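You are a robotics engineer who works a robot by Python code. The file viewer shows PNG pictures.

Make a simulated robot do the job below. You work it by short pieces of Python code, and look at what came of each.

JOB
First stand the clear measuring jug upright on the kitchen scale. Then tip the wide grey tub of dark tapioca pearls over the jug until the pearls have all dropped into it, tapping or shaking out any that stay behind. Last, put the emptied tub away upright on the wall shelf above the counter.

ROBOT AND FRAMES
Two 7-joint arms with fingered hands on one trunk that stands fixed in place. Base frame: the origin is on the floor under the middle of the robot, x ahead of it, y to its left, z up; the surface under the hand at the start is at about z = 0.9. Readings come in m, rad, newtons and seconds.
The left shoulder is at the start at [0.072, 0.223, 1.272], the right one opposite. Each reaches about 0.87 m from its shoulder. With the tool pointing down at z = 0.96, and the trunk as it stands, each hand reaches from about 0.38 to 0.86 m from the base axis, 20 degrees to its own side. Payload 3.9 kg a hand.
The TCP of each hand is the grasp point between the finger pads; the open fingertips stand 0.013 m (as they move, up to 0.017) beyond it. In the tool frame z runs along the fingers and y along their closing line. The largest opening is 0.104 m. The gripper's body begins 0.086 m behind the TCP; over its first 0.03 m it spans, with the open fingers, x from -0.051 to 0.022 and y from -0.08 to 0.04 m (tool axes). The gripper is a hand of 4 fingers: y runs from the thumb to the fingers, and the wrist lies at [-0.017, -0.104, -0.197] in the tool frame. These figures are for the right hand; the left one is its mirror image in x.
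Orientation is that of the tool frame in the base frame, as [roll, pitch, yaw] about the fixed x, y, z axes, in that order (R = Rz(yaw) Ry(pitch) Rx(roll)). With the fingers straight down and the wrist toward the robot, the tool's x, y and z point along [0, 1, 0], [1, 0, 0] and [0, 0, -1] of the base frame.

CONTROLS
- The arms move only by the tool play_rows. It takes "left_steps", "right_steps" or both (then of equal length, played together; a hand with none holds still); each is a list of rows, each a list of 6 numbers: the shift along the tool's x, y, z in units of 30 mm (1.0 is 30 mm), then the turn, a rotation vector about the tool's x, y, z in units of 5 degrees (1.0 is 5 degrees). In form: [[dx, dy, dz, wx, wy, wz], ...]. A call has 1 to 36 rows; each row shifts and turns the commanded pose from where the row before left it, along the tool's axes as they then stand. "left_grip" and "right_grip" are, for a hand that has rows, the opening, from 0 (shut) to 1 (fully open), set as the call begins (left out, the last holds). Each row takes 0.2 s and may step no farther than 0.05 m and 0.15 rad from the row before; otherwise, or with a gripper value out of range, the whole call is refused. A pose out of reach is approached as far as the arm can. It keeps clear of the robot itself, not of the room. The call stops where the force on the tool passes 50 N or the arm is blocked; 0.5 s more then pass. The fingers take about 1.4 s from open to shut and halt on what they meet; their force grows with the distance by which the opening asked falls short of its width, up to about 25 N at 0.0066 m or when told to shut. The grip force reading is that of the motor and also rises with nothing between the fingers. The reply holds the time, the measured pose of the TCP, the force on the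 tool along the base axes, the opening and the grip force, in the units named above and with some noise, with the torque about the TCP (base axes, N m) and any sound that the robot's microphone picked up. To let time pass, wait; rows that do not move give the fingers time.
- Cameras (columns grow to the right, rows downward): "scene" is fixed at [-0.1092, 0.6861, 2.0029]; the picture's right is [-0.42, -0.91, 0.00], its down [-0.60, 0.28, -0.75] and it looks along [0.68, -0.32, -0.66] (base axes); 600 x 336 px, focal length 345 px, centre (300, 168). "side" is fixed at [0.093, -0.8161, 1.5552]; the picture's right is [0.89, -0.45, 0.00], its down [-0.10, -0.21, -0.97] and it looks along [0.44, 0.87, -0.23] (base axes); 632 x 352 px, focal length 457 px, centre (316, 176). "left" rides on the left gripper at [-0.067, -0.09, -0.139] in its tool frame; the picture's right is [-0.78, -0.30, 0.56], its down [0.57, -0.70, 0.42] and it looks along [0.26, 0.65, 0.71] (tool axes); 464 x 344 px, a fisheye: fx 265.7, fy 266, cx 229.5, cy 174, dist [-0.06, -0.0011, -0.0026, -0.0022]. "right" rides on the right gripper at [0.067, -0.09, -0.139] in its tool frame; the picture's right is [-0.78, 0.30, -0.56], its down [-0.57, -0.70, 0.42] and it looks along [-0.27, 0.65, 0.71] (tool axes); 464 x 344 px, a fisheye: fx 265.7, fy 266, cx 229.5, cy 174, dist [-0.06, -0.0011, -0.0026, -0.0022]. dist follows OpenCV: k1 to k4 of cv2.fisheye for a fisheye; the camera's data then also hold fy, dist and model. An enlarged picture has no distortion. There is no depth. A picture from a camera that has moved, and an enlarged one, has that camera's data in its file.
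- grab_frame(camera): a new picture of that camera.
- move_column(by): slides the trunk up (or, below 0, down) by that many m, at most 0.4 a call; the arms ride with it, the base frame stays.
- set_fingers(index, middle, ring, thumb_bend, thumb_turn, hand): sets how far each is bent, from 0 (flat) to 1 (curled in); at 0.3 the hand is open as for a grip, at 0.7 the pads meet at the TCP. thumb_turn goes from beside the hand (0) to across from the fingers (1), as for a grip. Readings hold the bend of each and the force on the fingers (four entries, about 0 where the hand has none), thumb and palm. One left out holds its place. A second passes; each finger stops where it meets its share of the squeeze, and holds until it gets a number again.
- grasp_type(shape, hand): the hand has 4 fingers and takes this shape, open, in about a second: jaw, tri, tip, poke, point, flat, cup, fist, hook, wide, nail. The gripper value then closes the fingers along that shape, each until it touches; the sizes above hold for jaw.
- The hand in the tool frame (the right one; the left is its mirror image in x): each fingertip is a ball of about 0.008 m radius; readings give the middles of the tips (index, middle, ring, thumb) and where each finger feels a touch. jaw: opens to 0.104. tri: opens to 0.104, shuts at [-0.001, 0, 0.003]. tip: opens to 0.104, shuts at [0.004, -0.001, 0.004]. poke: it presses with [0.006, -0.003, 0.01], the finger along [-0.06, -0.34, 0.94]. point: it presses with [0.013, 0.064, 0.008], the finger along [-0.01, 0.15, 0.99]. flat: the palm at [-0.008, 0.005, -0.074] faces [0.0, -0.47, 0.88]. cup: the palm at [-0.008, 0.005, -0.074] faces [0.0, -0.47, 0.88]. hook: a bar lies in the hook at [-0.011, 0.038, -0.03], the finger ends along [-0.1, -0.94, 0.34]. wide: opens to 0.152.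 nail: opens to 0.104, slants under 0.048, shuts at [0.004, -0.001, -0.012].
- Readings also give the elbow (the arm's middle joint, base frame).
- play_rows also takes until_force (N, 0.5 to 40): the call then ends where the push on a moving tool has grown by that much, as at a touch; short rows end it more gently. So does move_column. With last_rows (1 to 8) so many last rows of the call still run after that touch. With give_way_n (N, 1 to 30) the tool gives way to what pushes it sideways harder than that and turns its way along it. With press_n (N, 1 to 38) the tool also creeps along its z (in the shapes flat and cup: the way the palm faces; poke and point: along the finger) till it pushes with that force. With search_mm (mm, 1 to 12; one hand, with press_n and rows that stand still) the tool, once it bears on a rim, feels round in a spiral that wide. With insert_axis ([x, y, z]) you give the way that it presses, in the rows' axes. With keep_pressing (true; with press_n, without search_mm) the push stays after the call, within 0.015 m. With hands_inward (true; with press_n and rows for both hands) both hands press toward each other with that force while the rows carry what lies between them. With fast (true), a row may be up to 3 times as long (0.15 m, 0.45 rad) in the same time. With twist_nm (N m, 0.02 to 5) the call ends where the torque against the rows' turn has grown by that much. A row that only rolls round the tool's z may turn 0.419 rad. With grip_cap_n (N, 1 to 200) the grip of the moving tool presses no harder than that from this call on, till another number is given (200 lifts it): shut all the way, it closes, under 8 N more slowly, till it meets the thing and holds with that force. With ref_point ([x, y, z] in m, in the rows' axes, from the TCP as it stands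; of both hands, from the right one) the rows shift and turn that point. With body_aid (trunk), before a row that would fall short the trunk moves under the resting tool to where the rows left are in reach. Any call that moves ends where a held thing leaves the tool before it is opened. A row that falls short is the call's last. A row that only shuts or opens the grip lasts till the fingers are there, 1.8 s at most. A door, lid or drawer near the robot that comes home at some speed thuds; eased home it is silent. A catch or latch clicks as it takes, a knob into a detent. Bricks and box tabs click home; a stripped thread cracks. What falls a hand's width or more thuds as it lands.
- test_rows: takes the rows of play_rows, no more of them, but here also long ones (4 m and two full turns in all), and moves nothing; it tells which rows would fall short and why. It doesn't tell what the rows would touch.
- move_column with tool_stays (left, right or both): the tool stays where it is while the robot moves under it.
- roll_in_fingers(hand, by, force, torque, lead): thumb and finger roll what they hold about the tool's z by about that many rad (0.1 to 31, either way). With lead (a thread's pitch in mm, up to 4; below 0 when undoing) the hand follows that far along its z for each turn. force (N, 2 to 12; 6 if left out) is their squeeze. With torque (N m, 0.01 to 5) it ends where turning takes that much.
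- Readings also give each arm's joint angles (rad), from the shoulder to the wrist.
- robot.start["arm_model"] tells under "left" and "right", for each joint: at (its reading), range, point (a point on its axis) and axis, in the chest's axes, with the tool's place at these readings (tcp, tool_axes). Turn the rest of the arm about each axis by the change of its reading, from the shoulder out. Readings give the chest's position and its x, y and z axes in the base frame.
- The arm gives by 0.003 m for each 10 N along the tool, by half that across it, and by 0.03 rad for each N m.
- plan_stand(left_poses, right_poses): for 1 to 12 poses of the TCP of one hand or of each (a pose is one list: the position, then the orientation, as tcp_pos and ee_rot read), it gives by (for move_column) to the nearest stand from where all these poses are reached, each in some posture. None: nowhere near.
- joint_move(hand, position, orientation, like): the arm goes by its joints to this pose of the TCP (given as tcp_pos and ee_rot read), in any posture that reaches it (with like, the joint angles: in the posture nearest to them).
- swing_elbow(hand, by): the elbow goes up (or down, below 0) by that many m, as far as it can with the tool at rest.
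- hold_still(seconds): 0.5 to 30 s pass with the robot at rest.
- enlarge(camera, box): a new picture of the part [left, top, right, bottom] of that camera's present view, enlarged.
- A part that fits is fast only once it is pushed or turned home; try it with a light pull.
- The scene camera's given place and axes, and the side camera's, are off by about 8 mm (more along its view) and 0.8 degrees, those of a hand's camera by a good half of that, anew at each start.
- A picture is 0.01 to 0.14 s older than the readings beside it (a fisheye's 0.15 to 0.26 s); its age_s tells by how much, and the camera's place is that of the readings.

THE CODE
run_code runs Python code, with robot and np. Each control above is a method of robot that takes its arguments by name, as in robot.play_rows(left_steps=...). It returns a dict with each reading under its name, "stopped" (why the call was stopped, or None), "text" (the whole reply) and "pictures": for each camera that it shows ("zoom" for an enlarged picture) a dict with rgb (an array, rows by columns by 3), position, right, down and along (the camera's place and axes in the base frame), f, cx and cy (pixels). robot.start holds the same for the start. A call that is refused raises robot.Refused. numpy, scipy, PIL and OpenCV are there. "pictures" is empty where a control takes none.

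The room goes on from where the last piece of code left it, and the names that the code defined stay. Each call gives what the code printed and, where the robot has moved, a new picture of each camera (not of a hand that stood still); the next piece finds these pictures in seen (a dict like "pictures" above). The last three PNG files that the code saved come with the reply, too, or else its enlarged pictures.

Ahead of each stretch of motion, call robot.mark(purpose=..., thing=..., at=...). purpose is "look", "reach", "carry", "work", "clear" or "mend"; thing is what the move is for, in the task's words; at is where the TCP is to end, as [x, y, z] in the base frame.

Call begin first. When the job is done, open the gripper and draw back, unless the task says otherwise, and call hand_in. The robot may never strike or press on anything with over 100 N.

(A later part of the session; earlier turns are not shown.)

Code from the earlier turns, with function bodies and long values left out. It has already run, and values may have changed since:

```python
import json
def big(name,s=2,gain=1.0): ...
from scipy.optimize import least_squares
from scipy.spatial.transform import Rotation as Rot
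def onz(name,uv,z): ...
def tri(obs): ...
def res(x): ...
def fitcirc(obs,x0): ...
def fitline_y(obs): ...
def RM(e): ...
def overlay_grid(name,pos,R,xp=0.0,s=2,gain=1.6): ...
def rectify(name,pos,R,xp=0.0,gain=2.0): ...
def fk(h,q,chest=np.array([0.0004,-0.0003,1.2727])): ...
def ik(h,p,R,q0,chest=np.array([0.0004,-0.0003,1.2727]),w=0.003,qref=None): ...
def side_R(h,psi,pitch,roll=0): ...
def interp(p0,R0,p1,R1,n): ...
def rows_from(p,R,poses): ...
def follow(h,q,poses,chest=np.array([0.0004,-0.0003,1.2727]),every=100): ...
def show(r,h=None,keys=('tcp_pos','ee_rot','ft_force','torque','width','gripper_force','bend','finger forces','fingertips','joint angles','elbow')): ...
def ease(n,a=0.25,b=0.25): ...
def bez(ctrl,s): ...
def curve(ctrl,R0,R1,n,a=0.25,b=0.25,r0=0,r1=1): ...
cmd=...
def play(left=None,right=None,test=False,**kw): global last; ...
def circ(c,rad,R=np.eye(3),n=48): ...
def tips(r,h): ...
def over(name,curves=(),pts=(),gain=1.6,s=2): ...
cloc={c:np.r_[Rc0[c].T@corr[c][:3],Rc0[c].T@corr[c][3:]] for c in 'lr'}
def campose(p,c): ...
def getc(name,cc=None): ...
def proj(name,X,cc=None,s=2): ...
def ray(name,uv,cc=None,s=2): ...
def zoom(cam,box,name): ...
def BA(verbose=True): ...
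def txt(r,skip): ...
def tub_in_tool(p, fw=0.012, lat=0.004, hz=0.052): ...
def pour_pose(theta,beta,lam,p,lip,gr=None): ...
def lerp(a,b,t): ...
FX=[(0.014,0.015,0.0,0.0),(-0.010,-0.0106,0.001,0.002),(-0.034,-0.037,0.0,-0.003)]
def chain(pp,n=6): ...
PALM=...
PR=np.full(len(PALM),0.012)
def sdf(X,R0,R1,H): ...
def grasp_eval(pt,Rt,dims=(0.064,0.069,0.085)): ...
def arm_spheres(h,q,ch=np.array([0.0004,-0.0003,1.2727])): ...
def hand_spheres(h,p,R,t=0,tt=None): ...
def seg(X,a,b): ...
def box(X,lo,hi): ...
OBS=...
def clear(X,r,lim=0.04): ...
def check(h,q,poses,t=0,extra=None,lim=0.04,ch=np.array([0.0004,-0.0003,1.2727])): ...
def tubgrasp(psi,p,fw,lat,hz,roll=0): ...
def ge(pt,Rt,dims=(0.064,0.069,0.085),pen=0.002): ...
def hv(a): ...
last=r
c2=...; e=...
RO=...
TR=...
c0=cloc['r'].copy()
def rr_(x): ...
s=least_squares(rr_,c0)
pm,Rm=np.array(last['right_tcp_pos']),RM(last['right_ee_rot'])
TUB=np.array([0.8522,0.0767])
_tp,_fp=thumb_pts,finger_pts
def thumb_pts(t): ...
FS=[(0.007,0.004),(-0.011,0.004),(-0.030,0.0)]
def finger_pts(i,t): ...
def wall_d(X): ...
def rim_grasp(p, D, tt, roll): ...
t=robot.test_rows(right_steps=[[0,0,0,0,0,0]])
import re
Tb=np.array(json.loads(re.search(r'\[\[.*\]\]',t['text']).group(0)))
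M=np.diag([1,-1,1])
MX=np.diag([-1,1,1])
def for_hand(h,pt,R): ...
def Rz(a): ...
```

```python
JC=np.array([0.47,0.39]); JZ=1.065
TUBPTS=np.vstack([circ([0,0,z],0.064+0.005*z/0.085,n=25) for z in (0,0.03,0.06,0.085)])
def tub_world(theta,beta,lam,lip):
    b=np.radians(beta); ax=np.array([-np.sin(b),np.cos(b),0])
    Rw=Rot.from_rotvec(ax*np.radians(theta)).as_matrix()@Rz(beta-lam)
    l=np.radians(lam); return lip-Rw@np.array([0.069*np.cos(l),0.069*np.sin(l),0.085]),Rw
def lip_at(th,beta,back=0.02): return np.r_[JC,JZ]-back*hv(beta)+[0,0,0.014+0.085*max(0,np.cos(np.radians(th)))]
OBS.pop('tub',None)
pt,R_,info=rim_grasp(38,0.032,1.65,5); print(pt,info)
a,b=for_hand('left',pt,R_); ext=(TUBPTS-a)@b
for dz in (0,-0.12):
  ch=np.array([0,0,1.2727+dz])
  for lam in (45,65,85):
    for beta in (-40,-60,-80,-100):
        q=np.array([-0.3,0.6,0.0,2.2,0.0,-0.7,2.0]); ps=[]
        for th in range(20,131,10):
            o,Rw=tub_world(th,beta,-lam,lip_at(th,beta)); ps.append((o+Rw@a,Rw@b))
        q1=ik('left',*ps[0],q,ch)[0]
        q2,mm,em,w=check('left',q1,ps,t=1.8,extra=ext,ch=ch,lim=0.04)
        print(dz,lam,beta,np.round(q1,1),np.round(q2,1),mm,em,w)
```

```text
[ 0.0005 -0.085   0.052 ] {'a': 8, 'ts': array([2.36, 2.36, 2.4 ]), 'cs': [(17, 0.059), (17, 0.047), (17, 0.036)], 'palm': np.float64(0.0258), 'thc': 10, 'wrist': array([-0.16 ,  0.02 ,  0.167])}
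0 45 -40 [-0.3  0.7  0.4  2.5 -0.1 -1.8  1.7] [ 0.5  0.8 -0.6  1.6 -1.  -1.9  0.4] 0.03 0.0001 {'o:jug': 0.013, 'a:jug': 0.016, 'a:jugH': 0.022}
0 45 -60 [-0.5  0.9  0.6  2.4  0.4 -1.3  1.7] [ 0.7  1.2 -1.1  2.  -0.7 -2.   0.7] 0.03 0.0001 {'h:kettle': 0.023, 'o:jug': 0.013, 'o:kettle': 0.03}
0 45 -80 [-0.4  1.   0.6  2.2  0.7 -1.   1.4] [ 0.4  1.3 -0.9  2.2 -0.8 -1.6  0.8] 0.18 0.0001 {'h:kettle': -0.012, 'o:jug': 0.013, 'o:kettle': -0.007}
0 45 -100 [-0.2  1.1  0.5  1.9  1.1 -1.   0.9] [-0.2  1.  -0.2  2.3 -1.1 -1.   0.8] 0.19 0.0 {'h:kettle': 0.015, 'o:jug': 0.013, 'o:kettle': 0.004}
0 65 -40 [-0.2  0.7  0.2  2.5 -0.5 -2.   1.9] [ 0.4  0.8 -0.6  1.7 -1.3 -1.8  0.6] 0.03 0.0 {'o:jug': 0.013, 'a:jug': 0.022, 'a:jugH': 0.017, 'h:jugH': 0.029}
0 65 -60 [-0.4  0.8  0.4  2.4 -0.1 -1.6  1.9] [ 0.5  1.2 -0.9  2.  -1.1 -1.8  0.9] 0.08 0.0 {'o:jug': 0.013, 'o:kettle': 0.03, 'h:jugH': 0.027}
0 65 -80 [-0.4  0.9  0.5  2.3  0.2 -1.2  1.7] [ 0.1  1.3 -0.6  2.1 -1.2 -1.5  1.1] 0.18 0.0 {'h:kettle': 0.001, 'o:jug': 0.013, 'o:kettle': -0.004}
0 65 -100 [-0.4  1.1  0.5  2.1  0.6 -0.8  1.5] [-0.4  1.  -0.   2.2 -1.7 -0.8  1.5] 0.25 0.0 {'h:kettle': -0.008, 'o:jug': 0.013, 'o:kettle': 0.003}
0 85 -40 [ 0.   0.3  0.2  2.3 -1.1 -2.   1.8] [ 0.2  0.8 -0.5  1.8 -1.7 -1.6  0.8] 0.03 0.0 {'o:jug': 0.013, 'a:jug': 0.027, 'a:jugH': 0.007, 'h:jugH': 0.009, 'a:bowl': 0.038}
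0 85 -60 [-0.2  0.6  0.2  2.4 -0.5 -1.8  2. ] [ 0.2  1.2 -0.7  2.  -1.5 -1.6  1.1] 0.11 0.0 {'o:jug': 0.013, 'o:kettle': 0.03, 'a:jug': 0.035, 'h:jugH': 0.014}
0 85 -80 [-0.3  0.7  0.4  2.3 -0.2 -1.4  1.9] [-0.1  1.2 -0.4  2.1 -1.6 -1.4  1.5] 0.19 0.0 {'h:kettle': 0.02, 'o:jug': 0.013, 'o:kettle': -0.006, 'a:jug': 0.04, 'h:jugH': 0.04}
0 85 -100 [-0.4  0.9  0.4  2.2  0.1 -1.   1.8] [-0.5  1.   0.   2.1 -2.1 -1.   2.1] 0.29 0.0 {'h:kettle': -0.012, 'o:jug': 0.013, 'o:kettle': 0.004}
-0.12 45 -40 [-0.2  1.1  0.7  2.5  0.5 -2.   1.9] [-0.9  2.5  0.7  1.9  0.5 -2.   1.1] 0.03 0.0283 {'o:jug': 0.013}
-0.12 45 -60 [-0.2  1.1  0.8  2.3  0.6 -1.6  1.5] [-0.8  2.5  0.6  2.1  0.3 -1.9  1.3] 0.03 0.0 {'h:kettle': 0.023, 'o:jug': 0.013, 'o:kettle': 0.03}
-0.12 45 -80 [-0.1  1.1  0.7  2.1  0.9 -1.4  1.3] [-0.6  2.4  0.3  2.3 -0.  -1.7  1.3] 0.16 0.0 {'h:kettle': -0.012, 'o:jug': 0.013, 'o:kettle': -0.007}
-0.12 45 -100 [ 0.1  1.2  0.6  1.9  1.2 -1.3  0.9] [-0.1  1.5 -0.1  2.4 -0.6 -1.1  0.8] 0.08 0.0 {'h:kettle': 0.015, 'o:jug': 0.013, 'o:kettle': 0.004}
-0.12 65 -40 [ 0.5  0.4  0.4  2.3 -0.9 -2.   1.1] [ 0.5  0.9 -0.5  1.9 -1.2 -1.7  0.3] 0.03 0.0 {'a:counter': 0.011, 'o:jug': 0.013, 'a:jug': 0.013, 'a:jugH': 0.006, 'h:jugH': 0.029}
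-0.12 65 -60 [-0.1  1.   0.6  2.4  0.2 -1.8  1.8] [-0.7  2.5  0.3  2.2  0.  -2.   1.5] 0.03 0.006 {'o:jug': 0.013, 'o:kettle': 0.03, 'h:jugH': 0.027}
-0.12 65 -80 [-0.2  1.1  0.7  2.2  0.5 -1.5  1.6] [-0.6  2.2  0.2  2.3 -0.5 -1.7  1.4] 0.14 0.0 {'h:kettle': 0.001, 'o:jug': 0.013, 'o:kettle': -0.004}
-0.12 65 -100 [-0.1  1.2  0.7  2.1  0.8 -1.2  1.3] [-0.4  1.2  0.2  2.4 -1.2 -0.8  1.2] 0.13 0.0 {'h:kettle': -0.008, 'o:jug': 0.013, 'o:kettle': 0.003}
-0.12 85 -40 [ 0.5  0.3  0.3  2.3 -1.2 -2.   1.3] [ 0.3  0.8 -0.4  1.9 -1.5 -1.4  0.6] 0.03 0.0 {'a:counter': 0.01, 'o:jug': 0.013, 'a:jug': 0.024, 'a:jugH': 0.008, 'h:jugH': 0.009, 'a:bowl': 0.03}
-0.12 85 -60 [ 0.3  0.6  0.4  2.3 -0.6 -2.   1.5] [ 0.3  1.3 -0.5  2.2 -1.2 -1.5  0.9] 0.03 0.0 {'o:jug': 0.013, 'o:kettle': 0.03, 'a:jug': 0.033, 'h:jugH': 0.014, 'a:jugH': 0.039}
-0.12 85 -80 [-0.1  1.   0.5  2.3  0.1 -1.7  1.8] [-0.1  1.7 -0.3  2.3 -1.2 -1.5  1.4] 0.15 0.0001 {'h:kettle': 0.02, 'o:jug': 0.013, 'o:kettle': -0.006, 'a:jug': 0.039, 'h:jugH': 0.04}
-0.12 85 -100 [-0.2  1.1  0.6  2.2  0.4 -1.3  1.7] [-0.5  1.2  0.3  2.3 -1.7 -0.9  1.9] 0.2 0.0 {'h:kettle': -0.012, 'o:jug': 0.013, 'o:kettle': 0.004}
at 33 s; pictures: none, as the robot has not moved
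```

```python
a,b=pt,R_; ext=(TUBPTS-a)@b
for dz in (0,-0.1):
  ch=np.array([0,0,1.2727+dz])
  for lam in (50,70,90):
    for beta in (140,160,180):
        q=np.array([1.4,0.3,-1.4,1.6,0.0,-0.9,2.3]); ps=[]
        for th in range(20,131,10):
            o,Rw=tub_world(th,beta,lam,lip_at(th,beta)); ps.append((o+Rw@a,Rw@b))
        q1=ik('right',*ps[0],q,ch)[0]
        q2,mm,em,w=check('right',q1,ps,t=1.8,extra=ext,ch=ch,lim=0.04)
        print(dz,lam,beta,np.round(q1,1),np.round(q2,1),mm,em,w)
print('shelf')
for c in ((0.775,0.16),(0.78,0.18),(0.775,0.20)):
  for psi in (20,35,50):
    for dz in (0.1,0.2):
        ch=np.array([0,0,1.2727+dz])
        q,mm,em,w=check('right',np.array([1.3,0.1,-1.2,0.8,0,-1,2.6]),[(np.r_[c,1.33]+Rz(psi)@a,Rz(psi)@b)],t=1.4,ch=ch,lim=0.04)
        print(c,psi,dz,np.round(q,2),mm,em,w)
```

```text
0 50 140 [ 1.5  0.1 -1.3  1.2  0.5 -0.9  2. ] [ 1.8 -0.4 -1.8  1.  -0.2 -1.3  1.3] 0.03 0.0426 {'o:jug': 0.013, 'o:jugH': 0.034}
0 50 160 [ 1.6 -0.2 -1.2  0.7  1.1 -0.5  1.2] [ 1.7 -0.4 -1.8  0.9 -0.6 -1.1  1.5] 0.03 0.001 {'h:shelf': 0.034, 'o:jug': 0.013}
0 50 180 [ 1.7 -0.3 -0.9  0.4  1.6 -0.6  0.4] [ 1.1 -0.2 -1.2  1.1 -1.7 -0.5  1.6] 0.03 0.044 {'h:shelf': 0.026, 'o:jug': 0.013}
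0 70 140 [ 1.5  0.  -1.3  1.3  0.2 -1.2  2.3] [ 1.6 -0.4 -1.7  0.9 -0.8 -1.3  1.5] 0.03 0.0277 {'o:jug': 0.013, 'o:jugH': 0.034}
0 70 160 [ 1.5 -0.  -1.4  1.   0.4 -0.7  2.1] [ 1.8 -0.3 -2.   0.9 -0.6 -1.4  1.9] 0.06 0.0 {'o:jug': 0.013}
0 70 180 [ 1.7 -0.3 -1.3  0.4  1.4 -0.3  1.1] [ 1.3 -0.1 -1.4  1.  -1.9 -0.8  2.2] 0.06 0.0062 {'h:shelf': 0.033, 'o:jug': 0.013}
0 90 140 [ 1.4 -0.1 -1.3  1.2  0.1 -1.6  2.6] [ 1.3 -0.4 -1.6  0.8 -1.4 -1.3  1.8] 0.03 0.0211 {'o:jug': 0.013, 'o:jugH': 0.033}
0 90 160 [ 1.5 -0.  -1.3  1.1  0.1 -1.1  2.5] [ 1.7 -0.4 -2.1  0.8 -0.9 -1.6  2.2] 0.03 0.0001 {'o:jug': 0.013}
0 90 180 [ 1.5 -0.1 -1.4  0.8  0.3 -0.5  2.3] [ 1.6 -0.2 -1.9  0.8 -1.4 -1.5  2.6] 0.18 0.0 {'o:jug': 0.013}
-0.1 50 140 [ 1.7  0.1 -1.2  1.2  0.7 -1.   1.9] [ 2.2 -0.4 -1.8  1.   0.1 -1.3  1.3] 0.03 0.0216 {'o:jug': 0.013, 'o:jugH': 0.034}
-0.1 50 160 [ 1.8 -0.2 -0.9  0.6  1.2 -0.7  1.1] [ 1.9 -0.2 -1.7  1.1 -0.4 -1.1  1.4] 0.16 0.0001 {'h:shelf': 0.034, 'o:jug': 0.013}
-0.1 50 180 [ 1.9 -0.3 -0.8  0.4  1.6 -0.7  0.4] [ 1.3 -0.2 -1.1  1.2 -1.3 -0.5  1.3] 0.09 0.0467 {'h:shelf': 0.026, 'o:jug': 0.013}
-0.1 70 140 [ 1.6  0.1 -1.2  1.3  0.4 -1.3  2.2] [ 2.  -0.4 -1.8  0.9 -0.3 -1.4  1.5] 0.03 0.0067 {'o:jug': 0.013, 'o:jugH': 0.034}
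-0.1 70 160 [ 1.7  0.  -1.2  1.   0.6 -0.8  2. ] [ 2.  -0.2 -1.9  1.1 -0.6 -1.3  1.9] 0.22 0.0 {'o:jug': 0.013}
-0.1 70 180 [ 1.9 -0.3 -1.1  0.4  1.5 -0.5  1. ] [ 1.5  0.  -1.3  1.5  1.9  0.8 -1.5] 0.03 0.0155 {'h:shelf': 0.033, 'o:jug': 0.013}
-0.1 90 140 [ 1.6 -0.  -1.2  1.3  0.2 -1.6  2.5] [ 1.8 -0.4 -1.8  0.8 -0.7 -1.5  1.8] 0.03 0.001 {'o:jug': 0.013, 'o:jugH': 0.033}
-0.1 90 160 [ 1.6  0.  -1.2  1.1  0.3 -1.1  2.3] [ 2.  -0.2 -2.   1.  -0.7 -1.5  2.2] 0.19 0.0 {'o:jug': 0.013}
-0.1 90 180 [ 1.7 -0.1 -1.3  0.8  0.5 -0.6  2.1] [ 1.7 -0.1 -1.8  1.  -1.4 -1.4  2.5] 0.32 0.0 {'o:jug': 0.013}
shelf
(0.775, 0.16) 20 0.1 [ 1.73 -0.09 -1.01  0.41  0.41 -1.37  2.48] 0.32 0.0002 {'h:shelf': 0.01, 'h:pcups': -0.044}
(0.775, 0.16) 20 0.2 [ 1.51 -0.07 -1.02  0.55  0.25 -1.35  2.61] 0.33 0.0 {'h:shelf': 0.01, 'h:pcups': -0.044}
(0.775, 0.16) 35 0.1 [ 1.64  0.04 -0.94  0.6   0.42 -1.21  2.29] 0.44 0.0001 {'a:pcups': 0.013, 'h:shelf': 0.01, 'h:pcups': -0.046}
(0.775, 0.16) 35 0.2 [ 1.45  0.05 -1.01  0.69  0.3  -1.15  2.42] 0.45 0.0 {'a:pcups': 0.013, 'h:shelf': 0.01, 'h:pcups': -0.046}
(0.775, 0.16) 50 0.1 [ 1.66  0.07 -0.93  0.53  0.6  -0.98  2.02] 0.47 0.0002 {'a:pcups': -0.008, 'h:shelf': 0.01, 'h:pcups': -0.046}
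(0.775, 0.16) 50 0.2 [ 1.46  0.09 -1.01  0.65  0.46 -0.9   2.17] 0.49 0.0001 {'a:pcups': -0.008, 'h:shelf': 0.01, 'h:pcups': -0.046}
(0.78, 0.18) 20 0.1 [ 1.93 -0.1  -1.82  0.36  1.28 -1.23  2.59] 0.31 0.0061 {'h:shelf': 0.01, 'h:pcups': -0.024}
(0.78, 0.18) 20 0.2 [ 1.7  -0.15 -1.61  0.34  0.89 -1.21  2.69] 0.25 0.002 {'h:shelf': 0.01, 'h:pcups': -0.024}
(0.78, 0.18) 35 0.1 [ 1.81 -0.05 -1.35  0.35  0.87 -1.07  2.33] 0.31 0.0015 {'a:pcups': 0.021, 'h:shelf': 0.01, 'h:pcups': -0.033}
(0.78, 0.18) 35 0.2 [ 1.55 -0.08 -1.07  0.44  0.38 -1.05  2.42] 0.32 0.0002 {'a:pcups': 0.022, 'h:shelf': 0.01, 'h:pcups': -0.033}
(0.78, 0.18) 50 0.1 [ 1.83  0.02 -1.54  0.36  1.21 -0.82  2.08] 0.33 0.004 {'a:pcups': -0.004, 'h:shelf': 0.01, 'h:pcups': -0.032}
(0.78, 0.18) 50 0.2 [ 1.59 -0.04 -1.17  0.37  0.66 -0.78  2.15] 0.34 0.0006 {'a:pcups': -0.003, 'h:shelf': 0.01, 'h:pcups': -0.032}
(0.775, 0.2) 20 0.1 [ 1.96 -0.13 -1.93  0.36  1.39 -1.22  2.62] 0.27 0.011 {'h:shelf': 0.01, 'h:pcups': -0.004}
(0.775, 0.2) 20 0.2 [ 1.79 -0.18 -1.95  0.36  1.26 -1.17  2.75] 0.22 0.0061 {'h:shelf': 0.01, 'h:pcups': -0.004}
(0.775, 0.2) 35 0.1 [ 1.89 -0.06 -1.71  0.36  1.22 -1.03  2.4 ] 0.32 0.0047 {'a:pcups': 0.038, 'h:shelf': 0.01, 'h:pcups': -0.013}
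(0.775, 0.2) 35 0.2 [ 1.65 -0.13 -1.37  0.33  0.7  -1.    2.48] 0.27 0.0011 {'a:pcups': 0.039, 'h:shelf': 0.01, 'h:pcups': -0.013}
(0.775, 0.2) 50 0.1 [ 1.87 -0.01 -1.69  0.36  1.34 -0.8   2.13] 0.33 0.0076 {'a:pcups': 0.01, 'h:shelf': 0.01, 'h:pcups': -0.012}
(0.775, 0.2) 50 0.2 [ 1.68 -0.06 -1.56  0.35  1.02 -0.73  2.25] 0.32 0.0025 {'a:pcups': 0.011, 'h:shelf': 0.01, 'h:pcups': -0.012}
at 33 s; pictures: none, as the robot has not moved
```

```python
zoom('left',[170,30,400,344],'l15'); over('l15',[circ([*JC,JZ],0.06)],[],1.6)
zoom('scene',[180,225,350,325],'s15'); over('s15',[circ([*JC,JZ],0.06)],[],1.5)
zoom('side',[180,185,310,305],'d15'); over('d15',[circ([*JC,JZ],0.06)],[],1.7)
```

```text
at 33 s; pictures: l15.png, s15.png, d15.png
```

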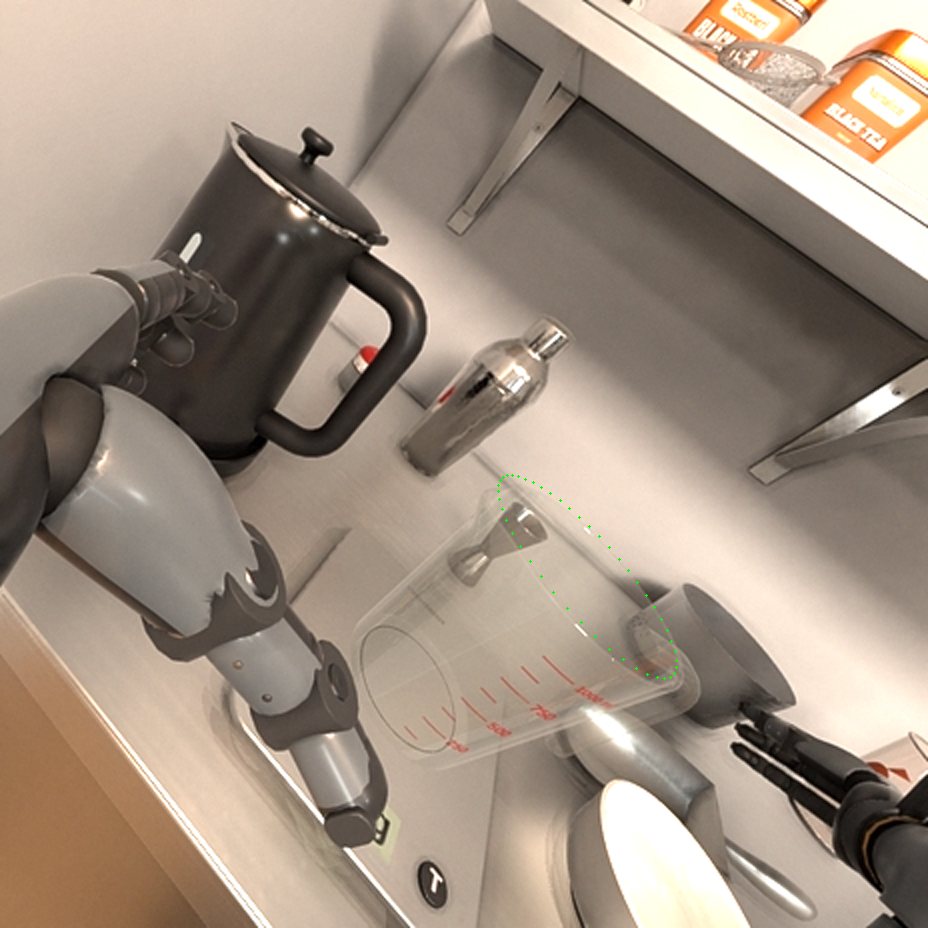

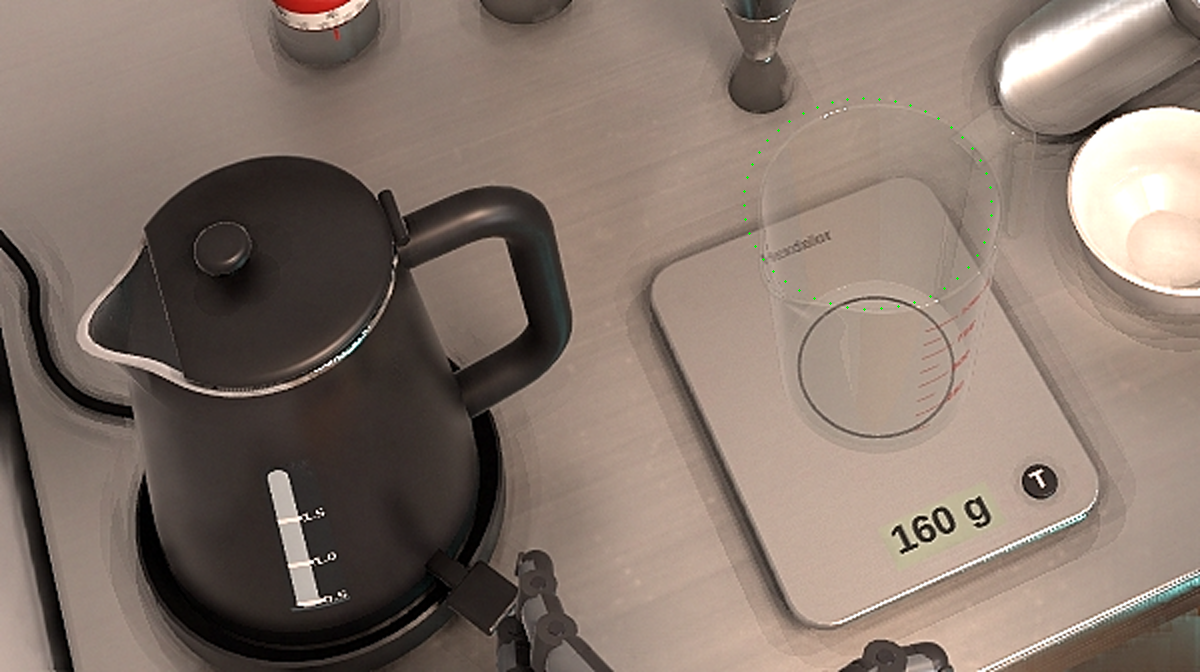

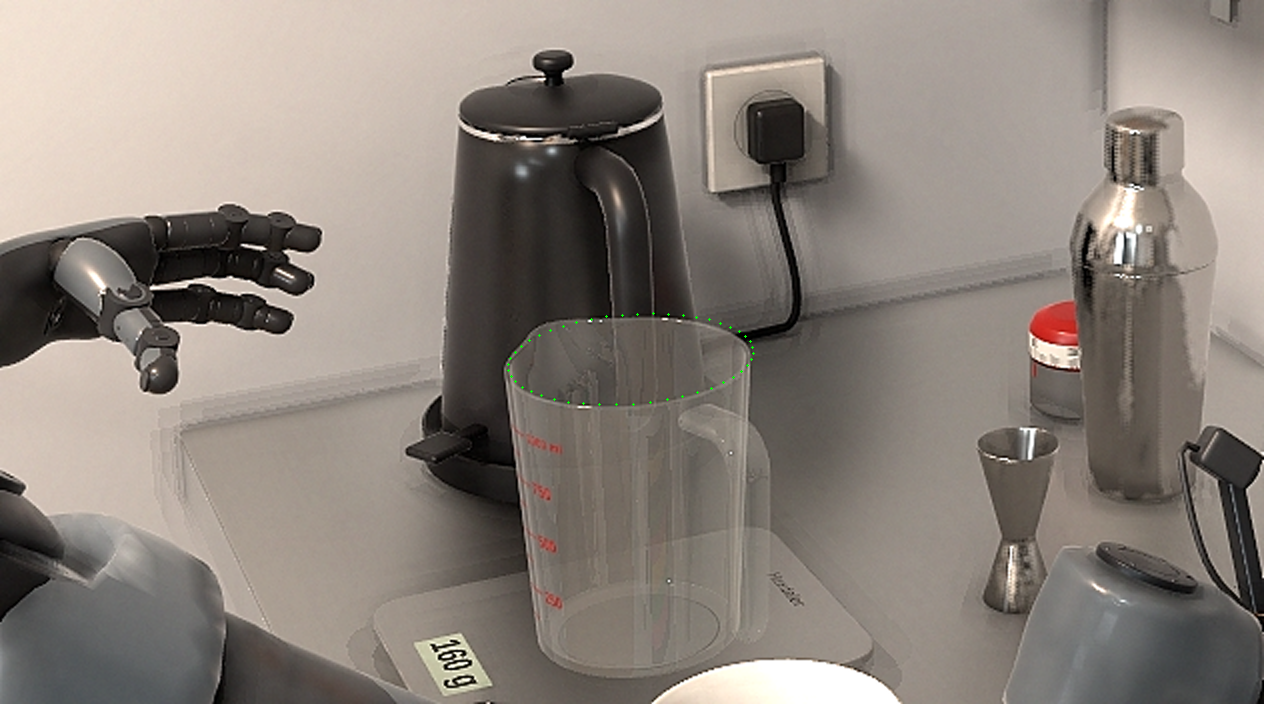

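```python
print('jug',fitcirc({'s15':[(760,205),(1000,200),(878,103),(880,311),(826,116),(970,275),(965,135)],'d15':[(505,370),(752,350),(650,318),(600,407),(700,392),(530,395)],'l15':[(580,630),(590,528),(684,672),(660,686),(625,570)]},[0.47,0.39,1.065,0.06]))
print('jug bottom',tri({'s15':(876,366),'d15':(640,630),'l15':(407,688)}))
print('knob',tri({'s15':(222,246),'d15':(553,58),'l15':(318,140)}))
print('hinge',tri({'s15':(393,217),'d15':(592,129),'l15':(378,241)}))
print('handle root',tri({'s15':(410,240),'d15':(596,168),'l15':(362,270)}))
print('handle corner',tri({'s15':(515,215),'d15':(622,200),'l15':(405,305)}))
print('handle low corner',tri({'s15':(540,345),'l15':(315,440)}))
print('lid',fitcirc({'s15':[(280,157),(398,255),(340,365),(260,394),(200,178)],'d15':[(457,108),(664,102),(540,141)]},[0.5,0.66,1.13,0.06]))
print('jug handle',tri({'s15':(1015,125),'d15':(745,448)}),tri({'s15':(1015,230),'d15':(750,635)}))
```

```text
jug (array([0.4662, 0.3866, 1.065 , 0.0591]), np.float64(0.0039851673472963076))
jug bottom [0.4648 0.3847 0.9193]
knob [0.5193 0.6821 1.1388]
hinge [0.5192 0.6072 1.1154]
handle root [0.5188 0.6024 1.0941]
handle corner [0.5167 0.5579 1.0919]
handle low corner [0.5163 0.5486 0.9734]
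lid (array([0.5176, 0.6684, 1.1131, 0.0616]), np.float64(0.0014667797839139837))
jug handle [0.493  0.2968 1.0471] [0.4905 0.2917 0.9541]
at 33 s; pictures: none, as the robot has not moved
```

```python
JC=np.array([0.4657,0.386])
OBS['kettle']=lambda X:np.minimum.reduce([sdf(X-[0.5176,0.668,0.9],0.092,0.063,0.225),seg(X,[0.518,0.68,1.12],[0.519,0.682,1.135])-0.014,seg(X,[0.519,0.605,1.096],[0.517,0.555,1.092])-0.015,seg(X,[0.517,0.553,1.088],[0.516,0.546,0.97])-0.015,seg(X,[0.45,0.62,0.94],[0.42,0.605,0.94])-0.02])
OBS['jug']=lambda X:np.minimum(sdf(X-[*JC,0.92],0.05,0.06,0.145),seg(X,[*(JC+0.06*hv(107)[:2]),1.055],[*(JC+0.05*hv(107)[:2]),1.03])-0.012)
OBS['jugH']=lambda X:np.minimum(seg(X,[0.491,0.295,0.955],[0.491,0.297,1.04])-0.013,seg(X,[0.481,0.33,1.045],[0.491,0.297,1.04])-0.013)
def lip_at(th,beta,back=0.018):
    off=-back+0.045*np.clip((52-th)/32,0,1)
    return np.r_[JC,JZ]+off*hv(beta)+[0,0,0.014+0.085*max(0,np.cos(np.radians(th)))]
for p,D in ((38,0.032),(48,0.036)):
 pt,R_,info=rim_grasp(p,D,1.68,5)
 a,b=for_hand('left',pt,R_); ext=(TUBPTS-a)@b
 for dz in (0.0,):
  ch=np.array([0,0,1.2727+dz])
  for lam in (45,60,75,90):
    for beta in (-70,-85,-100,-115,-130):
        q=np.array([-0.3,0.8,0.3,2.2,0.2,-1.0,1.7]); ps=[]
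        for th in range(20,131,10):
            o,Rw=tub_world(th,beta,-lam,lip_at(th,beta)); ps.append((o+Rw@a,Rw@b))
        q1=ik('left',*ps[0],q,ch)[0]
        q2,mm,em,w=check('left',q1,ps,t=1.8,extra=ext,ch=ch,lim=0.05); w.pop('o:jug')
        print(p,dz,lam,beta,np.round(q1,1),np.round(q2,1),mm,em,w)
```

```text
38 0.0 45 -70 [-0.4  0.9  0.5  2.3  0.4 -1.3  1.6] [ 0.5  1.2 -1.   2.1 -0.8 -1.8  0.7] 0.16 0.0001 {'o:kettle': 0.044}
38 0.0 45 -85 [-0.3  1.   0.5  2.2  0.7 -1.1  1.3] [ 0.2  1.3 -0.7  2.2 -0.9 -1.5  0.8] 0.17 0.0 {'h:kettle': 0.044, 'o:kettle': 0.041}
38 0.0 45 -100 [-0.2  1.   0.5  2.1  1.  -1.   1. ] [-0.2  1.1 -0.3  2.3 -1.1 -1.   0.8] 0.16 0.0 {'o:kettle': 0.045}
38 0.0 45 -115 [ 0.   0.9  0.5  2.   1.2 -1.2  0.6] [-0.4  0.2 -0.   2.4 -0.7 -0.1 -0.1] 0.09 0.0 {'o:kettle': 0.045}
38 0.0 45 -130 [ 0.2  0.8  0.5  1.8  1.3 -1.4  0.4] [-0.5  0.5  0.1  2.5 -0.   0.1 -0.4] 0.03 0.0001 {'o:kettle': 0.04, 'o:jugH': 0.049}
38 0.0 60 -70 [-0.3  0.8  0.4  2.4  0.1 -1.4  1.8] [ 0.3  1.2 -0.9  2.1 -1.1 -1.7  0.9] 0.1 0.0 {'o:kettle': 0.044, 'h:jugH': 0.045}
38 0.0 60 -85 [-0.4  0.9  0.5  2.3  0.3 -1.2  1.6] [-0.   1.3 -0.5  2.2 -1.2 -1.4  1. ] 0.17 0.0 {'o:kettle': 0.041}
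38 0.0 60 -100 [-0.4  1.   0.5  2.2  0.6 -1.   1.4] [-0.4  0.9 -0.1  2.2 -1.6 -0.8  1.3] 0.2 0.0 {'h:kettle': 0.048, 'o:kettle': 0.045}
38 0.0 60 -115 [-0.2  1.   0.5  2.1  1.  -0.9  1. ] [-0.4  0.1  0.1  2.3 -0.7  0.3 -0. ] 0.15 0.0 {'o:kettle': 0.045}
38 0.0 60 -130 [ 0.   0.9  0.5  2.   1.2 -1.1  0.6] [-0.6  0.7  0.1  2.4  0.4  0.4 -0.6] 0.05 0.0 {'o:kettle': 0.04, 'o:jugH': 0.049}
38 0.0 75 -70 [-0.3  0.8  0.2  2.4 -0.2 -1.6  1.9] [ 0.2  1.2 -0.7  2.1 -1.3 -1.6  1.1] 0.09 0.0 {'o:kettle': 0.044, 'h:jugH': 0.039}
38 0.0 75 -85 [-0.3  0.8  0.4  2.4 -0.  -1.3  1.8] [-0.2  1.2 -0.4  2.1 -1.5 -1.3  1.4] 0.13 0.0 {'o:kettle': 0.041}
38 0.0 75 -100 [-0.3  0.9  0.4  2.3  0.3 -1.1  1.6] [-0.5  0.9  0.   2.2 -2.  -0.8  1.9] 0.21 0.0 {'h:kettle': 0.048, 'o:kettle': 0.045}
38 0.0 75 -115 [-0.4  1.   0.5  2.2  0.6 -0.9  1.4] [-0.4 -0.1  0.3  2.2 -0.8  0.7  0.2] 0.26 0.0 {'o:kettle': 0.045}
38 0.0 75 -130 [-0.2  1.   0.5  2.1  1.  -0.8  1. ] [-0.5  0.4  0.2  2.2 -0.1  0.7 -0. ] 0.23 0.0 {'o:kettle': 0.04, 'o:jugH': 0.049}
38 0.0 90 -70 [-0.2  0.7  0.1  2.4 -0.5 -1.8  2.1] [ 0.1  1.2 -0.6  2.  -1.6 -1.6  1.3] 0.13 0.0 {'o:kettle': 0.044, 'a:jug': 0.033, 'h:jugH': 0.031}
38 0.0 90 -85 [-0.3  0.7  0.2  2.4 -0.3 -1.5  2. ] [-0.2  1.2 -0.3  2.1 -1.8 -1.4  1.7] 0.12 0.0 {'o:kettle': 0.041, 'a:jug': 0.041}
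38 0.0 90 -100 [-0.3  0.7  0.3  2.4 -0.1 -1.2  1.8] [-0.5  1.   0.   2.1 -2.1 -1.1  2.2] 0.16 0.0 {'o:kettle': 0.045}
38 0.0 90 -115 [-0.3  0.8  0.4  2.3  0.2 -1.   1.7] [-0.2 -0.3  0.5  2.1 -0.8  1.1  0.4] 0.09 0.0 {'h:kettle': 0.047, 'o:kettle': 0.045, 'a:jug': 0.043}
38 0.0 90 -130 [-0.3  0.9  0.4  2.2  0.5 -0.8  1.5] [-0.3  0.1  0.3  2.  -0.4  1.1  0.4] 0.33 0.0 {'o:kettle': 0.04, 'a:jug': 0.048, 'o:jugH': 0.049}
48 0.0 45 -70 [-0.3  1.   0.5  2.3  0.4 -1.5  1.6] [ 0.6  1.2 -1.1  2.  -0.9 -1.9  0.7] 0.06 0.0001 {'o:kettle': 0.044, 'h:jugH': 0.034, 'a:jug': 0.046}
48 0.0 45 -85 [-0.3  1.1  0.5  2.2  0.6 -1.2  1.3] [ 0.4  1.3 -0.9  2.1 -1.  -1.7  0.7] 0.17 0.0001 {'h:kettle': 0.046, 'o:kettle': 0.041, 'h:jugH': 0.05}
48 0.0 45 -100 [-0.2  1.1  0.5  2.1  0.9 -1.1  1.1] [-0.1  1.2 -0.5  2.2 -1.2 -1.3  0.9] 0.18 0.0 {'o:kettle': 0.045}
48 0.0 45 -115 [-0.   1.1  0.4  2.   1.1 -1.1  0.7] [-0.4 -0.2  0.1  2.3 -1.1  0.2 -0. ] 0.15 0.0001 {'o:kettle': 0.045}
48 0.0 45 -130 [ 0.2  1.   0.4  1.9  1.3 -1.3  0.4] [-0.5  0.3  0.   2.4 -0.1  0.2 -0.6] 0.03 0.0 {'o:kettle': 0.04, 'o:jugH': 0.049}
48 0.0 60 -70 [-0.3  1.   0.4  2.4  0.2 -1.6  1.8] [ 0.5  1.2 -1.   2.  -1.1 -1.8  0.8] 0.07 0.0 {'o:kettle': 0.044, 'h:jugH': 0.029, 'a:jug': 0.043}
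48 0.0 60 -85 [-0.3  1.   0.4  2.3  0.4 -1.4  1.6] [ 0.2  1.3 -0.8  2.1 -1.3 -1.6  1. ] 0.17 0.0 {'o:kettle': 0.041, 'h:jugH': 0.047}
48 0.0 60 -100 [-0.3  1.1  0.5  2.2  0.6 -1.1  1.4] [-0.2  1.2 -0.3  2.2 -1.5 -1.2  1.2] 0.2 0.0 {'h:kettle': 0.048, 'o:kettle': 0.045}
48 0.0 60 -115 [-0.2  1.1  0.5  2.1  0.9 -1.   1.1] [-0.4 -0.3  0.2  2.3 -1.   0.6  0. ] 0.09 0.0 {'o:kettle': 0.045}
48 0.0 60 -130 [-0.   1.   0.4  2.   1.1 -1.1  0.7] [-0.5  0.3  0.1  2.3 -0.2  0.5 -0.3] 0.11 0.0 {'o:kettle': 0.04, 'o:jugH': 0.049}
48 0.0 75 -70 [-0.2  0.9  0.2  2.4 -0.1 -1.8  1.9] [ 0.4  1.2 -0.9  2.  -1.4 -1.8  1. ] 0.03 0.0 {'o:kettle': 0.044, 'a:jug': 0.039, 'h:jugH': 0.023}
48 0.0 75 -85 [-0.3  0.9  0.3  2.4  0.1 -1.5  1.8] [ 0.   1.3 -0.7  2.1 -1.5 -1.5  1.3] 0.14 0.0 {'o:kettle': 0.041, 'a:jug': 0.047, 'h:jugH': 0.043}
48 0.0 75 -100 [-0.3  1.   0.4  2.3  0.3 -1.3  1.6] [-0.3  1.2 -0.2  2.1 -1.8 -1.2  1.6] 0.2 0.0 {'o:kettle': 0.045}
48 0.0 75 -115 [-0.3  1.   0.5  2.2  0.5 -1.   1.4] [-0.3 -0.4  0.3  2.2 -0.8  0.9  0.1] 0.03 0.0001 {'o:kettle': 0.045}
48 0.0 75 -130 [-0.3  1.1  0.5  2.1  0.9 -0.9  1.1] [-0.4  0.1  0.2  2.2 -0.4  0.8  0.1] 0.25 0.0 {'o:kettle': 0.04, 'o:jugH': 0.049}
48 0.0 90 -70 [-0.   0.6  0.1  2.3 -0.6 -2.   1.8] [ 0.1  1.2 -0.7  1.9 -1.7 -1.7  1.2] 0.03 0.0 {'o:kettle': 0.044, 'a:jug': 0.027, 'h:jugH': 0.016, 'h:jug': 0.049}
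48 0.0 90 -85 [-0.2  0.8  0.2  2.4 -0.2 -1.7  1.9] [-0.   1.3 -0.6  2.  -1.7 -1.6  1.5] 0.12 0.0 {'o:kettle': 0.041, 'a:jug': 0.032, 'h:jugH': 0.038, 'h:jug': 0.049}
48 0.0 90 -100 [-0.3  0.9  0.3  2.4 -0.  -1.4  1.8] [-0.3  1.2 -0.2  2.  -2.  -1.4  1.9] 0.16 0.0 {'o:kettle': 0.045, 'a:jug': 0.046, 'h:jug': 0.049}
48 0.0 90 -115 [-0.3  0.9  0.4  2.3  0.2 -1.2  1.7] [-0.5  0.9  0.1  2.  -2.3 -1.2  2.5] 0.22 0.0 {'h:kettle': 0.048, 'o:kettle': 0.045, 'h:jug': 0.049}
48 0.0 90 -130 [-0.3  1.   0.4  2.2  0.5 -0.9  1.5] [-0.2 -0.1  0.4  2.  -0.5  1.1  0.4] 0.26 0.0 {'o:kettle': 0.04, 'a:jug': 0.044, 'h:jug': 0.049, 'o:jugH': 0.049}
at 33 s; pictures: none, as the robot has not moved
```

```python
W_=0.27; tt=2-W_
ptG,RG,info=rim_grasp(42,0.035,tt,4); print(ptG,info)
aL,bL=for_hand('left',ptG,RG)
OBS['tub']=lambda X:wall_d(X-[*TUB,0.9])[0]
DZ=-0.13; chL=np.array([0.0004,-0.0003,1.2727+DZ])
for psi in (-8,-15,-22):
    GL=np.r_[TUB,0.9]+Rz(psi)@aL; RGL=Rz(psi)@bL
    print(psi,GL,*check('left',np.array([1.1,0.05,-0.2,0.5,-0.5,-0.9,2.3]),[(GL,RGL)],t=tt,ch=chL,lim=0.04))
psi=-15; GL=np.r_[TUB,0.9]+Rz(psi)@aL; RGL=Rz(psi)@bL; lat=hv(psi+90)
# clearances along the way in: thumb / fingers to the wall
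for back in (0.09,0.07,0.05,0.035,0.02,0.01,0):
    for o in (0.008,0.012,0.016):
        p_=GL-back*RGL[:,2]-o*lat; out=[]
        for f in [thumb_pts(tt)]+[finger_pts(i,tt) for i in range(3)]:
            X,r_=chain(f); out.append((OBS['tub']((X*[-1,1,1])@RGL.T+p_)-r_).min())
        print(back,o,np.round(out,3),end=' | ')
    print()
preL=GL-0.075*RGL[:,2]-0.014*lat
midL=preL-0.03*hv(psi)+[0,0,0.012]-[0,0,DZ]
print(preL,midL)
print(robot.plan_stand(left_poses=[[*map(float,GL),*map(float,Rot.from_matrix(RGL).as_euler('xyz'))]])['text'])
```

```text
[-0.0048 -0.0813  0.0496] {'a': 2, 'ts': array([2.3 , 2.32, 2.4 ]), 'cs': [(17, 0.055), (17, 0.044), (17, 0.035)], 'palm': np.float64(0.0284), 'thc': 10, 'wrist': array([-0.158,  0.024,  0.174])}
-8 [0.8588 0.1579 0.9496] [ 1.2164  0.0009 -0.2135  0.4167 -0.5311 -1.1229  2.3957] 0.38 0.0 {'a:scoop': 0.038, 'a:bowl': 0.029, 'h:counter': 0.013, 'h:tub': -0.002}
-15 [0.8686 0.1565 0.9496] [ 1.1794  0.0261 -0.1918  0.4802 -0.4924 -1.0345  2.265 ] 0.43 0.0 {'a:scoop': 0.035, 'a:bowl': 0.023, 'h:counter': 0.013, 'h:tub': -0.002}
-22 [0.8782 0.1539 0.9496] [ 1.1692  0.0489 -0.1729  0.4982 -0.4268 -0.9367  2.1318] 0.45 0.0 {'a:scoop': 0.036, 'a:bowl': 0.022, 'h:counter': 0.013, 'h:tub': -0.002}
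0.09 0.008 [0.02  0.044 0.044 0.053] | 0.09 0.012 [0.019 0.041 0.041 0.051] | 0.09 0.016 [0.019 0.038 0.038 0.048] | 
0.07 0.008 [0.004 0.031 0.035 0.044] | 0.07 0.012 [0.004 0.028 0.031 0.041] | 0.07 0.016 [0.004 0.025 0.028 0.038] | 
0.05 0.008 [-0.001  0.024  0.028  0.036] | 0.05 0.012 [0.002 0.02  0.025 0.033] | 0.05 0.016 [0.005 0.016 0.021 0.03 ] | 
0.035 0.008 [0.004 0.022 0.025 0.031] | 0.035 0.012 [0.007 0.018 0.021 0.027] | 0.035 0.016 [0.009 0.014 0.017 0.024] | 
0.02 0.008 [0.005 0.02  0.022 0.027] | 0.02 0.012 [0.008 0.016 0.018 0.023] | 0.02 0.016 [0.01  0.012 0.014 0.019] | 
0.01 0.008 [0.006 0.02  0.021 0.024] | 0.01 0.012 [0.008 0.016 0.017 0.021] | 0.01 0.016 [0.01  0.012 0.013 0.017] | 
0 0.008 [0.005 0.021 0.021 0.023] | 0 0.012 [0.008 0.017 0.017 0.019] | 0 0.016 [0.009 0.013 0.013 0.015] | 
[0.8112 0.1574 0.9998] [0.7822 0.1652 1.1418]
by: None
at 33 s; pictures: scene, side
```

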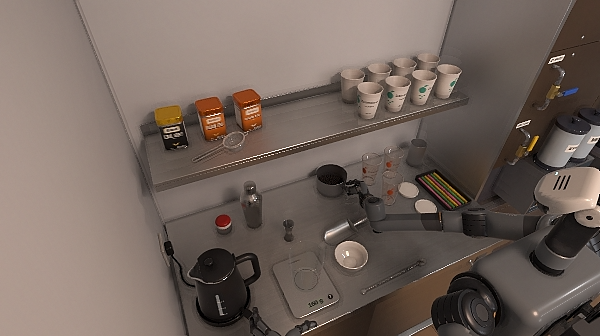

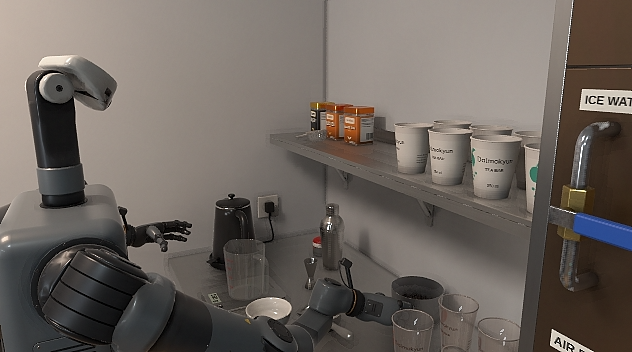

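```python
def pose6(p,R): return [*map(float,p),*map(float,Rot.from_matrix(R).as_euler('xyz'))]
for back in (0.0,0.01,0.02,0.04,0.07,0.1):
    print(back,robot.plan_stand(left_poses=[pose6(GL-back*hv(-10),RGL)])['text'],end=' | ')
    sh=np.array([0.072,0.223,0]); Rr=Rz(22)
    print(robot.plan_stand(left_poses=[pose6(sh+Rr@(GL-back*hv(-10)-sh),Rr@RGL)])['text'],end=' | ')
    print(robot.plan_stand(left_poses=[pose6(GL-back*hv(-10),RGL)],right_poses=[pose6([0.5,-0.2,1.1],side_R('right',40,15))])['text'])
```

```text
0.0 by: None | by: None | by: None
0.01 by: None | by: None | by: None
0.02 by: None | by: None | by: None
0.04 by: None | by: None | by: None
0.07 by: -0.2 | by: -0.2 | by: -0.2
0.1 by: -0.2 | by: -0.2 | by: -0.2
at 33 s; pictures: scene, side
```

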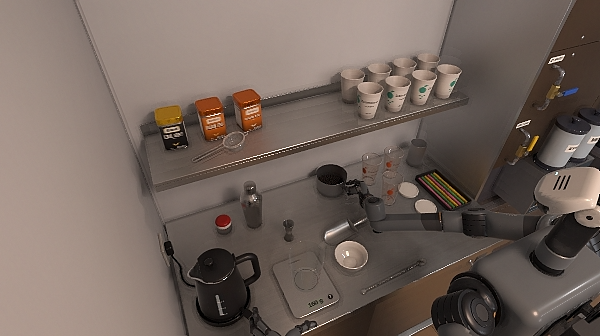

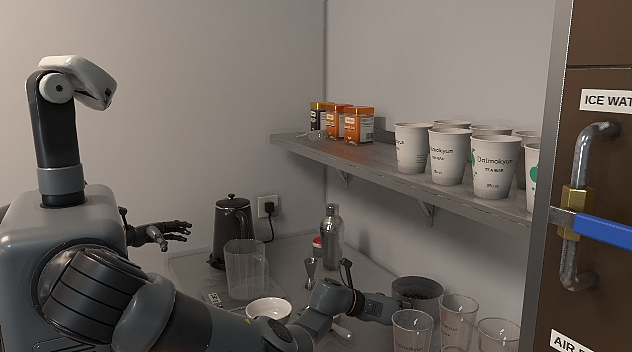

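```python
pr,Rr_=cmd['right']; pl,Rl=cmd['left']
parkR=np.array([0.53,-0.13,1.19]); RpR=side_R('right',65,10)
pathR=curve([pr,pr-0.06*hv(5)+[0,0,0.05],[0.62,0.03,1.15],parkR],Rr_,RpR,24,0.2,0.3,0.25,1)
up=np.array([0,0,-DZ])
pathL=curve([pl,pl+[0.0,0,0.17],[0.48,0.40,1.29],[0.66,0.22,1.17],midL],Rl,RGL,24,0.2,0.25,0.1,0.95)
fin=[(preL+up,RGL),(GL-0.03*RGL[:,2]-0.012*lat+up,RGL),(GL+up,RGL),(GL+up+0.005*hv(-10),RGL),(GL+up+0.01*hv(-10),RGL),(GL+up+0.02*hv(-10),RGL)]
t=play(left=pathL+fin,right=pathR+[pathR[-1]]*len(fin),test=True)
OBS['tub']=lambda X:wall_d(X-[*TUB,0.9])[0]
print(check('left',np.array([-1.164,0.66,0.548,2.025,-0.321,0.391,2.604]),pathL,t=1.3,lim=0.06))
print(check('right',np.array(last['right_joint angles']),pathR,t=1.9,lim=0.06))
```

```text
left 30 rows, max step 0.045 m 0.032 rad
right 30 rows, max step 0.021 m 0.049 rad
left hand would fall short: row 4, 5, 6, 7, 8, 9, 10, 11, 12 (row 4: joint 1, 7 at its end (1 is at the shoulder); short by 0.012 m and 0.017 rad; another posture of the arm reaches the last pose; with body_aid the robot looks for a place from which the rows are in reach)
left fingertips at the last pose, as now bent (base frame): [[0.906, 0.236, 1.096], [0.89, 0.239, 1.076], [0.869, 0.242, 1.059], [0.862, 0.075, 1.094]]
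right fingertips at the last pose, as now bent (base frame): [[0.559, -0.137, 1.199], [0.538, -0.131, 1.179], [0.536, -0.137, 1.161], [0.531, -0.126, 1.2]]
(array([-1.1219,  2.5356,  0.9961,  1.8689,  0.8804, -0.9251,  2.972 ]), np.float64(0.03), np.float64(0.1169), {'h:shelf': -0.029, 'h:pcups': 0.022})
(array([-0.0189,  1.2162, -0.364 ,  2.3794, -0.1371, -0.409 ,  2.6822]), np.float64(0.1), np.float64(0.0), {'a:scoopH': 0.041, 'a:scoop': 0.032, 'a:counter': 0.051, 'h:cupA': 0.035, 'h:scoopH': 0.031, 'h:scoop': 0.057, 'h:counter': 0.02, 'h:tub': 0.005})
at 33 s; pictures: scene, side
```

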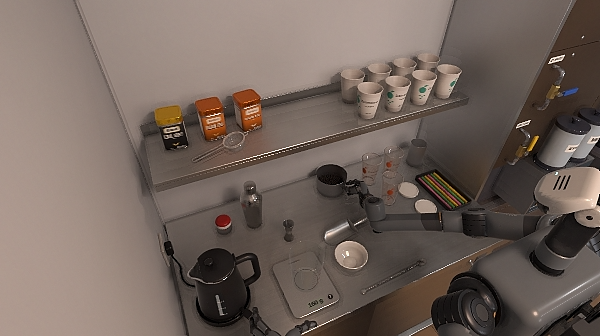

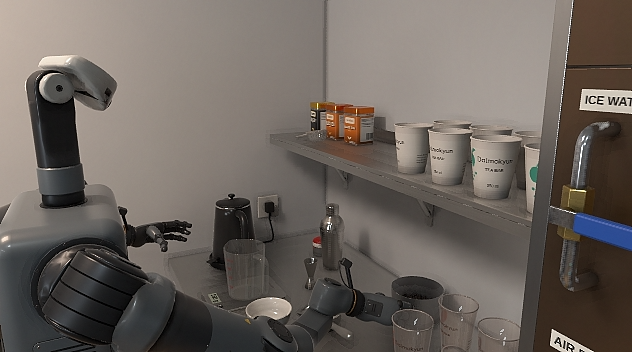

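```python
qL=np.array([-1.164,0.66,0.548,2.025,-0.321,0.391,2.604])
cands={
 'a':([pl,[0.38,0.47,1.12],[0.46,0.40,1.24],[0.64,0.23,1.18],midL],0.2,0.95),
 'b':([pl,[0.39,0.48,1.08],[0.44,0.40,1.27],[0.64,0.23,1.18],midL],0.25,0.95),
 'c':([pl,[0.38,0.48,1.13],[0.46,0.40,1.26],[0.64,0.23,1.18],midL],0.0,0.7),
 'd':([pl,[0.38,0.46,1.10],[0.42,0.36,1.27],[0.64,0.23,1.18],midL],0.0,0.9)}
for k,(c,r0,r1) in cands.items():
    pa=curve(c,Rl,RGL,24,0.25,0.25,r0,r1); print(k,check('left',qL,pa,t=1.3,lim=0.06))
    t=robot.test_rows(left_steps=rows_from(*cmd['left'],pa+fin),right_steps=rows_from(*cmd['right'],pathR+[pathR[-1]]*len(fin))); print('   ',t['text'].split('\n')[0])
```

```text
a (array([ 1.0958,  0.64  , -0.9633,  1.4124,  0.2727, -1.5112,  2.5429]), np.float64(0.03), np.float64(0.0054), {'h:jug': 0.049, 'h:shelf': -0.029, 'a:shelf': 0.037, 'h:pcups': 0.022})
    left hand would fall short: row 7, 8 (row 7: joint 1, 7 at its end (1 is at the shoulder); short by 0.023 m and 0.035 rad; another posture of the arm reaches the last pose; with body_aid the robot looks for a place from which the rows are in reach)
b (array([ 1.0972,  0.6415, -0.966 ,  1.413 ,  0.2749, -1.5108,  2.5447]), np.float64(0.03), np.float64(0.0046), {'h:jug': 0.044, 'h:shelf': -0.029, 'a:shelf': 0.037, 'h:pcups': 0.022})
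    every row is in reach
c (array([-1.1219,  2.5356,  0.9961,  1.8689,  0.8804, -0.9251,  2.972 ]), np.float64(0.03), np.float64(0.1169), {'h:shelf': -0.029, 'h:pcups': 0.022})
    left hand would fall short: row 4, 5, 6, 7, 8, 9, 10, 11, 12, 13 (row 4: joint 1, 7 at its end (1 is at the shoulder); short by 0.009 m and 0.017 rad; another posture of the arm reaches the last pose; with body_aid the robot looks for a place from which the rows are in reach)
d (array([-1.1219,  2.5356,  0.9961,  1.8689,  0.8804, -0.9251,  2.972 ]), np.float64(0.03), np.float64(0.1169), {'h:jug': 0.05, 'h:shelf': -0.029, 'h:pcups': 0.022})
    left hand would fall short: row 5, 6, 7, 8, 9, 10, 11 (row 5: joint 1, 7 at its end (1 is at the shoulder); short by 0.026 m and 0.035 rad; another posture of the arm reaches the last pose; with body_aid the robot looks for a place from which the rows are in reach)
at 33 s; pictures: scene, side
```

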